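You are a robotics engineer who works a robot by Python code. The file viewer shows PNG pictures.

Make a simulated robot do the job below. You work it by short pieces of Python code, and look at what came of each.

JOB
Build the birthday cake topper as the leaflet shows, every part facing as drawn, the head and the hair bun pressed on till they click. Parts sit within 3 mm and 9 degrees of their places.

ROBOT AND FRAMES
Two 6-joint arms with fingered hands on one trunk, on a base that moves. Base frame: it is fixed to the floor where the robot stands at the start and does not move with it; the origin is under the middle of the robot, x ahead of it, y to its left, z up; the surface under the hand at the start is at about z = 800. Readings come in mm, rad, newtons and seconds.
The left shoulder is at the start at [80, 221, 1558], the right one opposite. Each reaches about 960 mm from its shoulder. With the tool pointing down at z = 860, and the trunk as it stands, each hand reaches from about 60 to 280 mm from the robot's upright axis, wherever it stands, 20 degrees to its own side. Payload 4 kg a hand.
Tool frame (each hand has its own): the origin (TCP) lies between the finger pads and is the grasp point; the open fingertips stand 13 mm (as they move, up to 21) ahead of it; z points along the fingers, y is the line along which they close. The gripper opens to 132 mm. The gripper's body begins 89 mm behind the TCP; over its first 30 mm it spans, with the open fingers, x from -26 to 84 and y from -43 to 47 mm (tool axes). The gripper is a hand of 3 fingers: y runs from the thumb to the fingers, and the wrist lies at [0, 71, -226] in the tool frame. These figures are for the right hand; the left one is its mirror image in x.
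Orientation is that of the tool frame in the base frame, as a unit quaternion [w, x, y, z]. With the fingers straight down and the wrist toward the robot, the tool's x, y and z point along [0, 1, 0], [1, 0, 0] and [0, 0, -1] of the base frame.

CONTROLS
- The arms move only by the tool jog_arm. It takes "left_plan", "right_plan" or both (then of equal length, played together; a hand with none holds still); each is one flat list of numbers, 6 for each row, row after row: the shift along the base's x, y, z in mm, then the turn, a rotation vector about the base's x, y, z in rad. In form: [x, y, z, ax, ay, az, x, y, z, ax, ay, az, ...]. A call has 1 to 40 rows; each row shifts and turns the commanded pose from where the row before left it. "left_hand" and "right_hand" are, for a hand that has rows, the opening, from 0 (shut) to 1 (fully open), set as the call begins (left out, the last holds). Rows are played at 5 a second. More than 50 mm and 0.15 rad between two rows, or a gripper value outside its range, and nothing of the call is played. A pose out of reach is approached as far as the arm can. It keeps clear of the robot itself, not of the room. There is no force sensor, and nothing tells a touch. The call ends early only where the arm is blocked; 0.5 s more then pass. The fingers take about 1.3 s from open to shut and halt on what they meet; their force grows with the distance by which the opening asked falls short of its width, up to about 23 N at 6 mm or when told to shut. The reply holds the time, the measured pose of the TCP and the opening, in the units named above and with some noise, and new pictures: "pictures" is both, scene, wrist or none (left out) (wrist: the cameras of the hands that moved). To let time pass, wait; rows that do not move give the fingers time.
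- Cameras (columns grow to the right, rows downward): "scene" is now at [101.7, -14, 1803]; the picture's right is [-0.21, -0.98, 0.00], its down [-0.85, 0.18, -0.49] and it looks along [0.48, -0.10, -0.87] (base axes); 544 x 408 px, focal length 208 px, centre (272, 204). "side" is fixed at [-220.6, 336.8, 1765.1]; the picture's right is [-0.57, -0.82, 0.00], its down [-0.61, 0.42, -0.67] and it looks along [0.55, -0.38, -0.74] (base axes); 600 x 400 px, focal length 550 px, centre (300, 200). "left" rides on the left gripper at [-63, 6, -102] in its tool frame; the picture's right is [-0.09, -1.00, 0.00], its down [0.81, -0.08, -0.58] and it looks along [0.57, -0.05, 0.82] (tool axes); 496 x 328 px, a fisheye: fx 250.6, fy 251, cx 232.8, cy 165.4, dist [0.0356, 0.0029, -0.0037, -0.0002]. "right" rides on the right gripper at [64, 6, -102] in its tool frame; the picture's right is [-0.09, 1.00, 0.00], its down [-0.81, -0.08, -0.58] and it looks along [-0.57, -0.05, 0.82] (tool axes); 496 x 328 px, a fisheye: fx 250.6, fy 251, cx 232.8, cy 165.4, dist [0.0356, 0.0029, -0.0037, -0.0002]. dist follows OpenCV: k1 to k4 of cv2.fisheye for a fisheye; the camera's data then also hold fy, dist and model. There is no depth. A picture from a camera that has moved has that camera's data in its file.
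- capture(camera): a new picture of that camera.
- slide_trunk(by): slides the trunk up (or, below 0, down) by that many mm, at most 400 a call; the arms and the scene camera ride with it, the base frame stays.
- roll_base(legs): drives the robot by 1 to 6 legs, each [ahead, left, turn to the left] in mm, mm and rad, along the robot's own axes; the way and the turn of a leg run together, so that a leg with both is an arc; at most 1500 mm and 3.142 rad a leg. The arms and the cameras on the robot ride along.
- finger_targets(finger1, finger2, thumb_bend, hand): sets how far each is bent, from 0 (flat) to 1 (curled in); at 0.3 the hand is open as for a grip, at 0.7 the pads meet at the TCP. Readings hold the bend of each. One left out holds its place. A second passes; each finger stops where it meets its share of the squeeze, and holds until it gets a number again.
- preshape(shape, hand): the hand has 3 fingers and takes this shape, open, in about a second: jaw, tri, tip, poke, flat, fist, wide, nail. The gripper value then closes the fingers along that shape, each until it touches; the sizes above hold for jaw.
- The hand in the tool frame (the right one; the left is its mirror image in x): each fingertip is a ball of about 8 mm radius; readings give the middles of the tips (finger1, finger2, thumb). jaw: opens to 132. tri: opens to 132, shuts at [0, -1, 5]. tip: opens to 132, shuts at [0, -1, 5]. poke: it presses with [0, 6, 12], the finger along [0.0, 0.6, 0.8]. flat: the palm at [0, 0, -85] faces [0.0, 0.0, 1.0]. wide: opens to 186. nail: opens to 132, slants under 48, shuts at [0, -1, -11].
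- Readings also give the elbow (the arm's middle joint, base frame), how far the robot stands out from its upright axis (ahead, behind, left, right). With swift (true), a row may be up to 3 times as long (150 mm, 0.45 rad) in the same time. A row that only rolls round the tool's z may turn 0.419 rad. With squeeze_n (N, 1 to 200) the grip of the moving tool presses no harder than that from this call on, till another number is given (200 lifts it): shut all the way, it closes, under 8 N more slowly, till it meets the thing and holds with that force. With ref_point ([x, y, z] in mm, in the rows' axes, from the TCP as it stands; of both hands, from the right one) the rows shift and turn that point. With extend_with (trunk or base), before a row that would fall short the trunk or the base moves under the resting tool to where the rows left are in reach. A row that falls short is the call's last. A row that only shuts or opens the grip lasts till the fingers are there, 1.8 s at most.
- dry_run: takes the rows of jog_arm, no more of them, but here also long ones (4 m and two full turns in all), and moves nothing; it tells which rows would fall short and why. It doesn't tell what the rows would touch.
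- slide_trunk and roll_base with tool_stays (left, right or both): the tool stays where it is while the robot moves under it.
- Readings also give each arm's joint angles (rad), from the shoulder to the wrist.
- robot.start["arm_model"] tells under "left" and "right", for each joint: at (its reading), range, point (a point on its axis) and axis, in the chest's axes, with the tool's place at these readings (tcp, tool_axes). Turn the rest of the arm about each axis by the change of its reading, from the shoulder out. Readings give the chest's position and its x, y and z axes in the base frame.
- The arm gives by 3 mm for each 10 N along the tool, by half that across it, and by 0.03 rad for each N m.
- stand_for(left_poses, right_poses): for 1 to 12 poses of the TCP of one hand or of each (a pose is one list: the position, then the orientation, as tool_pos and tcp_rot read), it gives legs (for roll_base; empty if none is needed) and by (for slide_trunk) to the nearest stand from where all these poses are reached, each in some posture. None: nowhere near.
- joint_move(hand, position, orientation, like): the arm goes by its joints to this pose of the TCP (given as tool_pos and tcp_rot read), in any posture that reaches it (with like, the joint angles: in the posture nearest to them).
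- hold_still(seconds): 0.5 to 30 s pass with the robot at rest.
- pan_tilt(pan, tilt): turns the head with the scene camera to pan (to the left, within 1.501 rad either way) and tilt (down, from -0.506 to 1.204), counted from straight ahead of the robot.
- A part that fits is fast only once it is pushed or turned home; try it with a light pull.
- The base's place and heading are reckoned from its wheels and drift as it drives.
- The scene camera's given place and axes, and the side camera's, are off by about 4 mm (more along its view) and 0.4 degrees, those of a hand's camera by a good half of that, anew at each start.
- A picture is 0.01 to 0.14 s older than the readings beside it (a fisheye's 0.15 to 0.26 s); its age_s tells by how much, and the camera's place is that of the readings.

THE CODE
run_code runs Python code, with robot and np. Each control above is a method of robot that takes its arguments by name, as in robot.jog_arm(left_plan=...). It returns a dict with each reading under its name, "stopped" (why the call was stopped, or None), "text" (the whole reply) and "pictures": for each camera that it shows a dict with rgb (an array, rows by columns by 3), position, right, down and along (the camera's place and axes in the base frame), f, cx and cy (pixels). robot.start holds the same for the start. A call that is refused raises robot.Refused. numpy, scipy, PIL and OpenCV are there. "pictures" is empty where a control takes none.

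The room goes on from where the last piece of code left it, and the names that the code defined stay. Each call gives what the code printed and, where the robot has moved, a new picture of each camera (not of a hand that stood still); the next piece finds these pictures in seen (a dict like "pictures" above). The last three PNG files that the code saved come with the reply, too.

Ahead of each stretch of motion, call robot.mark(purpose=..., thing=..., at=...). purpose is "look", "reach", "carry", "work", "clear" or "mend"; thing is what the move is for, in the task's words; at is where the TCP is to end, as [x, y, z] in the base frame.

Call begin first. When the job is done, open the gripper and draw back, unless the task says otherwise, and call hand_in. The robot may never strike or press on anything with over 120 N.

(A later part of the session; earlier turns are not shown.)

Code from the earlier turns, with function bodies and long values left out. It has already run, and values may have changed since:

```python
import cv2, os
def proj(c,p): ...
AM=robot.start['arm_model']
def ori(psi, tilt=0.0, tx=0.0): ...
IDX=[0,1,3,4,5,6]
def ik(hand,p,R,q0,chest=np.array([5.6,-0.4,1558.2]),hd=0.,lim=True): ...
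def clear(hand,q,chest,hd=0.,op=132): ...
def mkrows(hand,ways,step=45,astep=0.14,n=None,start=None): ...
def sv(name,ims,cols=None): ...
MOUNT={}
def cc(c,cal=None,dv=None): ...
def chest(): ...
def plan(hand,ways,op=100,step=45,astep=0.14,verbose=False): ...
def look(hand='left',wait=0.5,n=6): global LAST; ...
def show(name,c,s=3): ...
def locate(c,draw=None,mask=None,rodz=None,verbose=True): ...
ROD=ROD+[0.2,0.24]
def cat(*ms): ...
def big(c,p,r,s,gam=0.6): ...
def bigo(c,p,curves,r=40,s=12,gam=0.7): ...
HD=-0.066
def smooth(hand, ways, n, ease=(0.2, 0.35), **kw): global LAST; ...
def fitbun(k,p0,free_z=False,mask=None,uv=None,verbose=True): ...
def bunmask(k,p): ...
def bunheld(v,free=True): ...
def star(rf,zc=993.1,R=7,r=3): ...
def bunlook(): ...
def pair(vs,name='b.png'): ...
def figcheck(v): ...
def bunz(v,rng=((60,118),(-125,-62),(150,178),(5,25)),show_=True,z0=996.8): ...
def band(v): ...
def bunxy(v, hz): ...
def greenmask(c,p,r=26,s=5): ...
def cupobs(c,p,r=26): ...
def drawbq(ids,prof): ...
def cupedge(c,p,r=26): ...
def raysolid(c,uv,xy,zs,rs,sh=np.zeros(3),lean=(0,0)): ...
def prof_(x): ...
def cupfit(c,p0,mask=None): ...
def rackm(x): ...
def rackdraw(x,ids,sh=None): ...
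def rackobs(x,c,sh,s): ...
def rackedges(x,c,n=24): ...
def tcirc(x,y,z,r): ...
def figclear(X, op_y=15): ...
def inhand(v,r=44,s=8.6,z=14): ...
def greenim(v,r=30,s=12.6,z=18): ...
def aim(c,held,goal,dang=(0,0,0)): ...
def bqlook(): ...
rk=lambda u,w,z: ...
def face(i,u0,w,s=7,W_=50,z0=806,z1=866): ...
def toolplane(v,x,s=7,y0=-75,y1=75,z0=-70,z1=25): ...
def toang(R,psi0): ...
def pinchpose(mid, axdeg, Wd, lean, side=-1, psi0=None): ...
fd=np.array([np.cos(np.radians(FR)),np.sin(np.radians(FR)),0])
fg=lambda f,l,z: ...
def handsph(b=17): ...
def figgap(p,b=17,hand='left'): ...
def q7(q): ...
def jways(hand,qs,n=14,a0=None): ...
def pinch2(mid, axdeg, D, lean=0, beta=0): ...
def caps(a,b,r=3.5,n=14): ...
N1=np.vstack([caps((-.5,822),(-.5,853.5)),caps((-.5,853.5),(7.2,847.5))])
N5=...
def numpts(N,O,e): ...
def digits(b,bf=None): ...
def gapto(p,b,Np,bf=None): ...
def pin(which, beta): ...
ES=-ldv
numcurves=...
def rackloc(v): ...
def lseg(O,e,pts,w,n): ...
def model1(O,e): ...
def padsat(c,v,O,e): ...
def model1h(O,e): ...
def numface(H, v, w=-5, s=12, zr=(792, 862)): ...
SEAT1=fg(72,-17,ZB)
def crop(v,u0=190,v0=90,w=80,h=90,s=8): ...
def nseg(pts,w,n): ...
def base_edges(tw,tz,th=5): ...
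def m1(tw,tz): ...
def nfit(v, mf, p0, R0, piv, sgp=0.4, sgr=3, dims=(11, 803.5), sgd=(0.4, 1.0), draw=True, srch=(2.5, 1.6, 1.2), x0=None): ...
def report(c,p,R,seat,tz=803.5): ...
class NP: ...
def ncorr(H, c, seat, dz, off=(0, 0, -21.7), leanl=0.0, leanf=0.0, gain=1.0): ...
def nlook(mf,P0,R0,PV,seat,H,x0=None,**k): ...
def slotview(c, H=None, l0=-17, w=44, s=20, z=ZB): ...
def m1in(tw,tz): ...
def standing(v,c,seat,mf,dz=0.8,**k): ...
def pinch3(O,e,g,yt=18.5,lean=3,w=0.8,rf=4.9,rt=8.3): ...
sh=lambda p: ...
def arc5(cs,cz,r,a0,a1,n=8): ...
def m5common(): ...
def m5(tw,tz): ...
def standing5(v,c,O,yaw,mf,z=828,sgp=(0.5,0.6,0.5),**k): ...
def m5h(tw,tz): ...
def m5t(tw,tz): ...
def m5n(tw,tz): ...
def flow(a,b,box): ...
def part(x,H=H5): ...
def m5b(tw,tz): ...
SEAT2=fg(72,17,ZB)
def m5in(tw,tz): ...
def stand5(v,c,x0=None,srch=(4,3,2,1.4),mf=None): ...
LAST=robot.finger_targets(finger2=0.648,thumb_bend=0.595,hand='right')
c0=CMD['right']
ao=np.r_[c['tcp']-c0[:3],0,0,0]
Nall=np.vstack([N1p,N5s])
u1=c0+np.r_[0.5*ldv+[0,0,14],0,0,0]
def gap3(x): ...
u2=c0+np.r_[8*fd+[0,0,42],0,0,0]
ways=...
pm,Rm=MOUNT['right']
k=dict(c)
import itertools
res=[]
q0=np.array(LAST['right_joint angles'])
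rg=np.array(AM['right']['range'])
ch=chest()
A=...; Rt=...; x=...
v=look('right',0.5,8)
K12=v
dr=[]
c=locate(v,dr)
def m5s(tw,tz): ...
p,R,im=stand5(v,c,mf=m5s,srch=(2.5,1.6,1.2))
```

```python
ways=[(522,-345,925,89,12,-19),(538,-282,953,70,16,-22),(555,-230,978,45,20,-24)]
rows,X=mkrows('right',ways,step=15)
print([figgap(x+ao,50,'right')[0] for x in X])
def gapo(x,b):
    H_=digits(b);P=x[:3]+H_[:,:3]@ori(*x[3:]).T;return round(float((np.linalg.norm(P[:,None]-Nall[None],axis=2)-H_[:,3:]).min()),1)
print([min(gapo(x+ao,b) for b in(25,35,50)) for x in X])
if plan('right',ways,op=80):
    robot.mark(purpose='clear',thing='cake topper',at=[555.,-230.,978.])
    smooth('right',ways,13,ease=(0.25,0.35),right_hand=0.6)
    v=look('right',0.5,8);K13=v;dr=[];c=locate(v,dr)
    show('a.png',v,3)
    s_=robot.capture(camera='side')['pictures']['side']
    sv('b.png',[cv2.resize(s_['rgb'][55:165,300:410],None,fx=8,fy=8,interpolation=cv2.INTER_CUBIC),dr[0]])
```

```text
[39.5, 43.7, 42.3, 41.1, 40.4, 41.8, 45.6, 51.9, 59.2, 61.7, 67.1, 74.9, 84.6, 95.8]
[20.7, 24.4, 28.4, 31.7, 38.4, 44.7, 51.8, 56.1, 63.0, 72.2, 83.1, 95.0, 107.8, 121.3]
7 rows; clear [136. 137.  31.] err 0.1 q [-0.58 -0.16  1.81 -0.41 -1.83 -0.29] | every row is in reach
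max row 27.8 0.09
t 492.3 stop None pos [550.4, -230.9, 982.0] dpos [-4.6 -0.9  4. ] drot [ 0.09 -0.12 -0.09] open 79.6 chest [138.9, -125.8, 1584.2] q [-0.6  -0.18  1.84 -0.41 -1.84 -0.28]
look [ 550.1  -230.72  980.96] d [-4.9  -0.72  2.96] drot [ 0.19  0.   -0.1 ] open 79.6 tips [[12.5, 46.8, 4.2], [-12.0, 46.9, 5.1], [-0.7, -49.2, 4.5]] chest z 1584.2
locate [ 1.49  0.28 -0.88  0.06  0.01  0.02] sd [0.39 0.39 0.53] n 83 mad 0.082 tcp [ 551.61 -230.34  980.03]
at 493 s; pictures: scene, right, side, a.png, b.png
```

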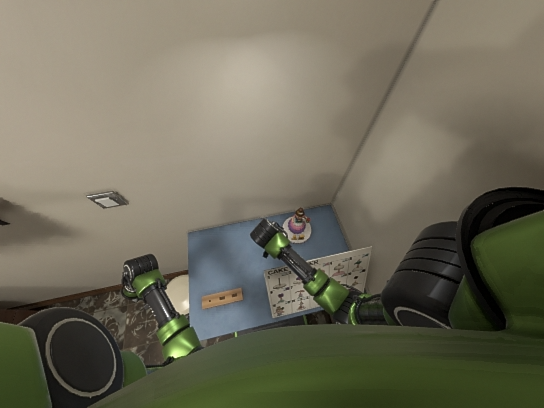

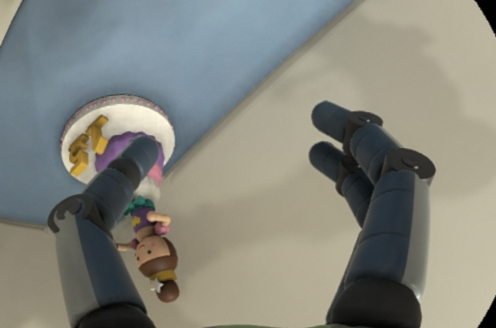

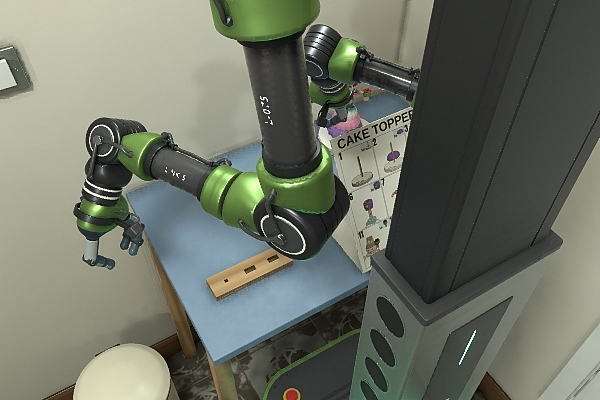

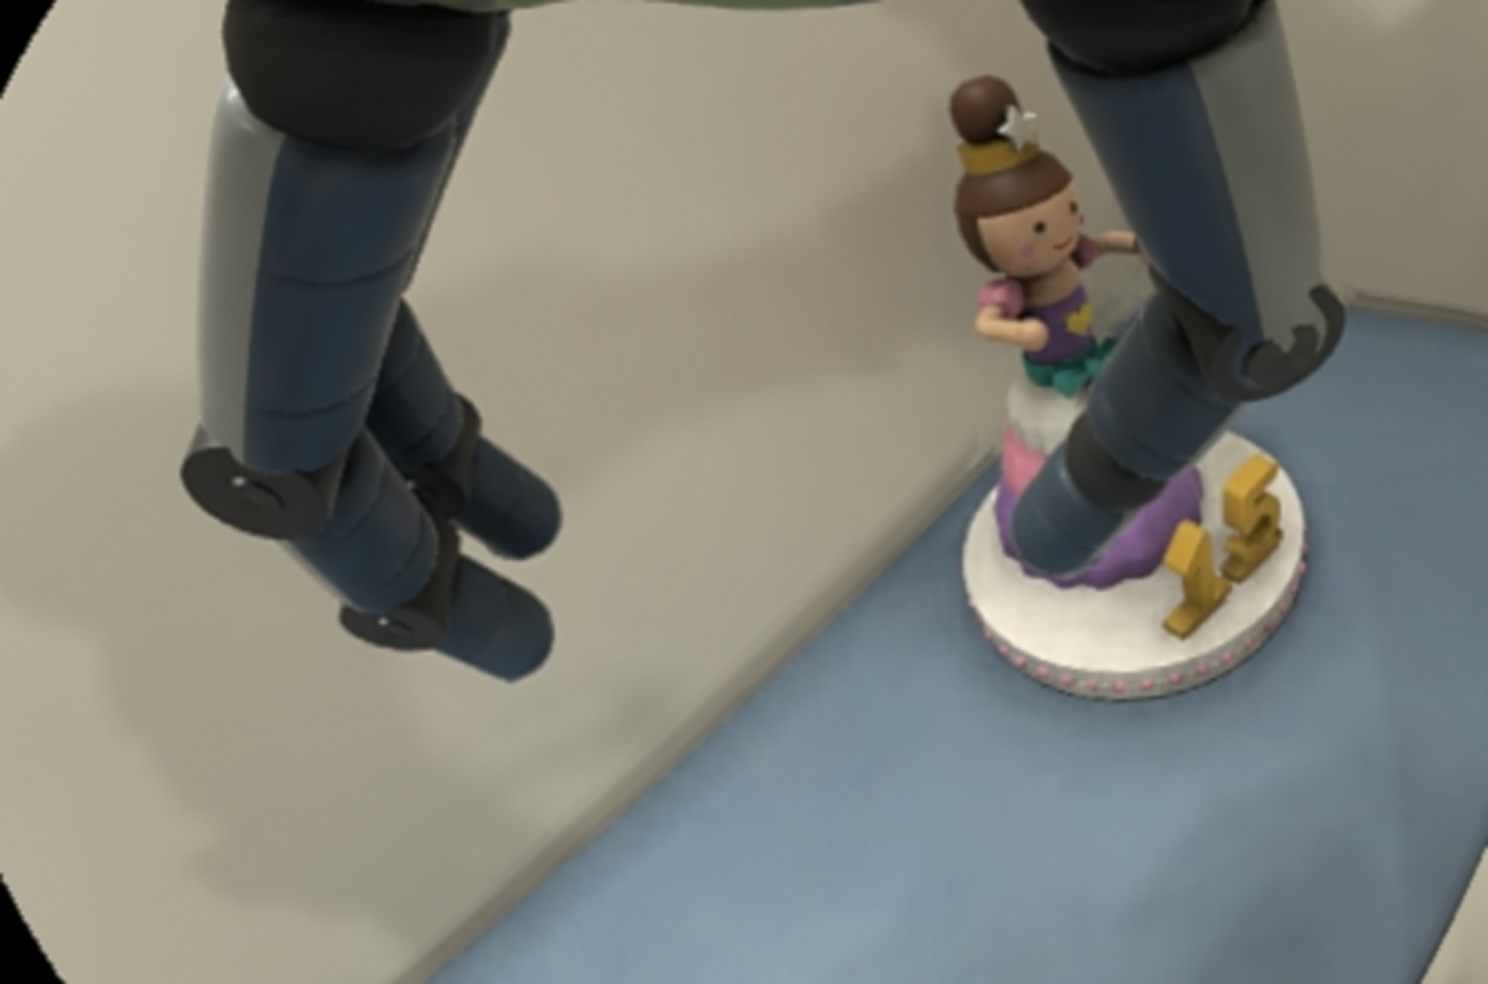

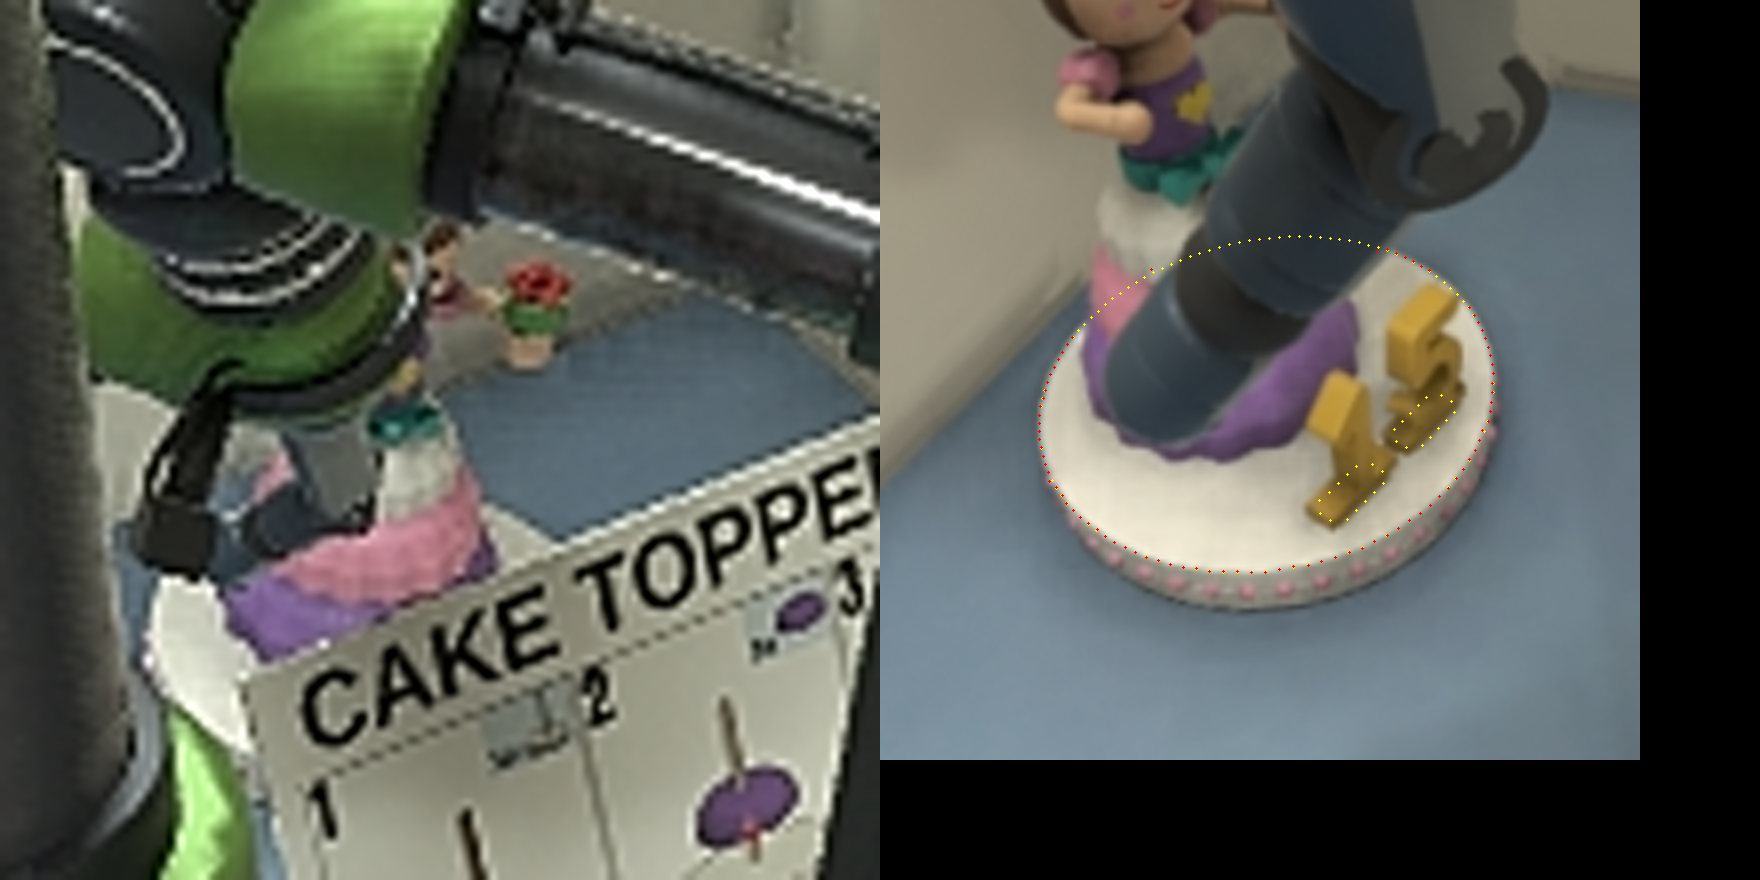

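```python
c13=cc(K13);c12=cc(K12)
cur=lambda:[(q,(255,0,0)) for q in numcurves(N5,fg(72,17.2,3.6+1.7),ES)[::2]+numcurves(N1,fg(72,-16.3,3.6+1.7),ES)[::2]]
ax=[(np.array([fg(0,0,z) for z in range(900,1015,5)]),(0,255,255)),(np.array([fg(22.5*np.cos(a),0,961.5+22.5*np.sin(a)) for a in np.radians(np.arange(-50,40,8))]),(255,0,0)),(np.array([fg(14,0,z) for z in range(984,1000,2)]),(255,0,0))]
sv('a.png',[bigo(c13,fg(72,0,840),cur(),r=32,s=13),bigo(c13,fg(0,0,965),ax,r=52,s=8)])
sv('b.png',[bigo(c12,fg(72,0,840),cur(),r=52,s=8),bigo(c12,fg(0,0,935),ax,r=70,s=6)])
```

```text
at 493 s; pictures: a.png, b.png
```

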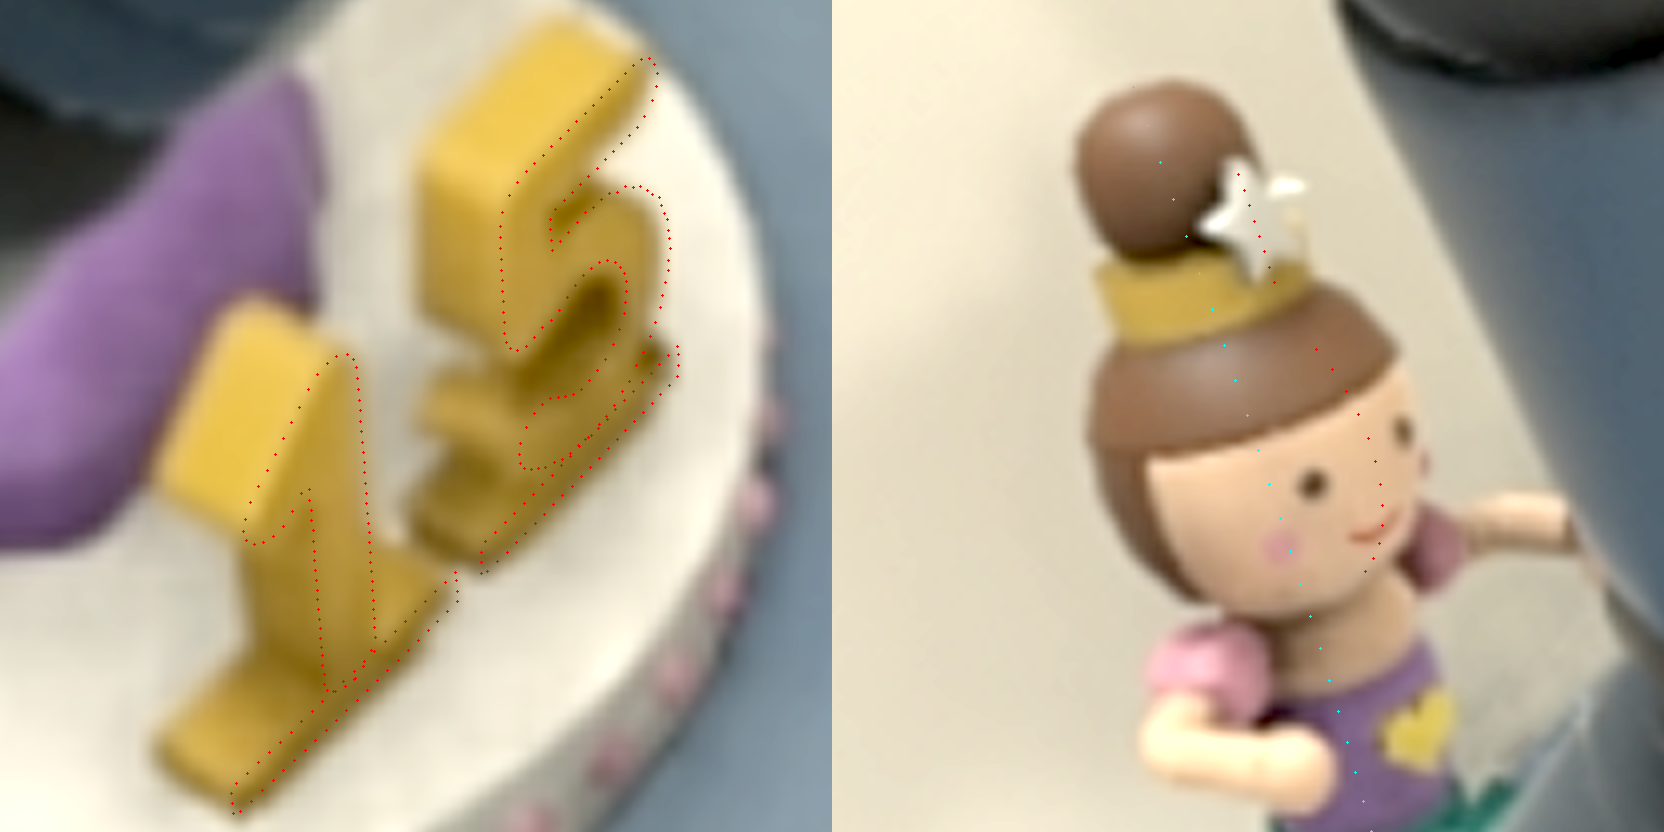

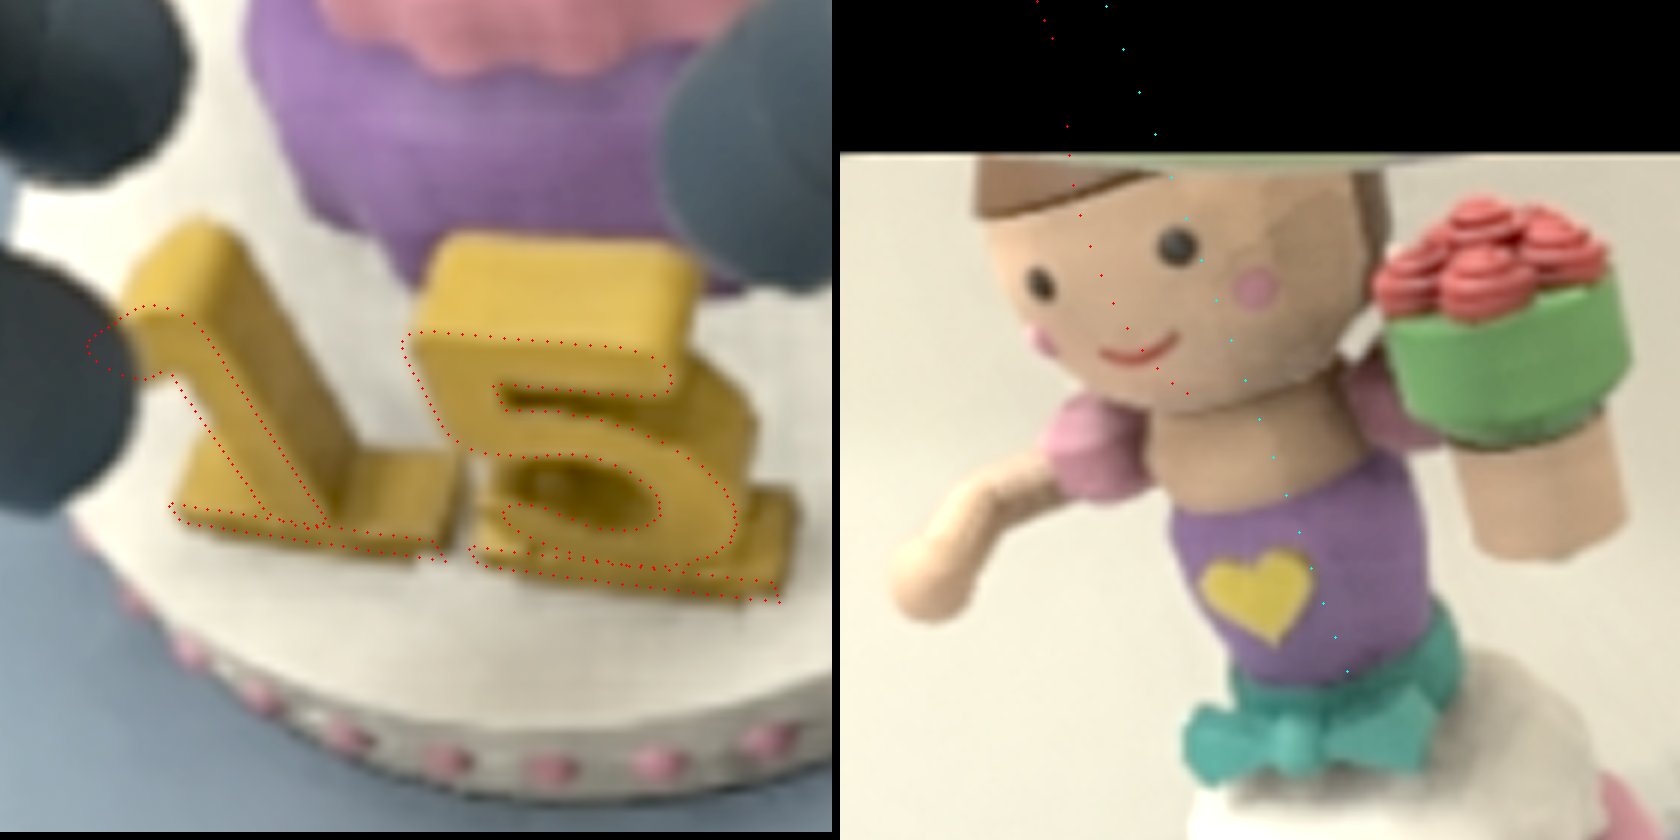

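Request:
hand_in()

```text
Handed in.
```

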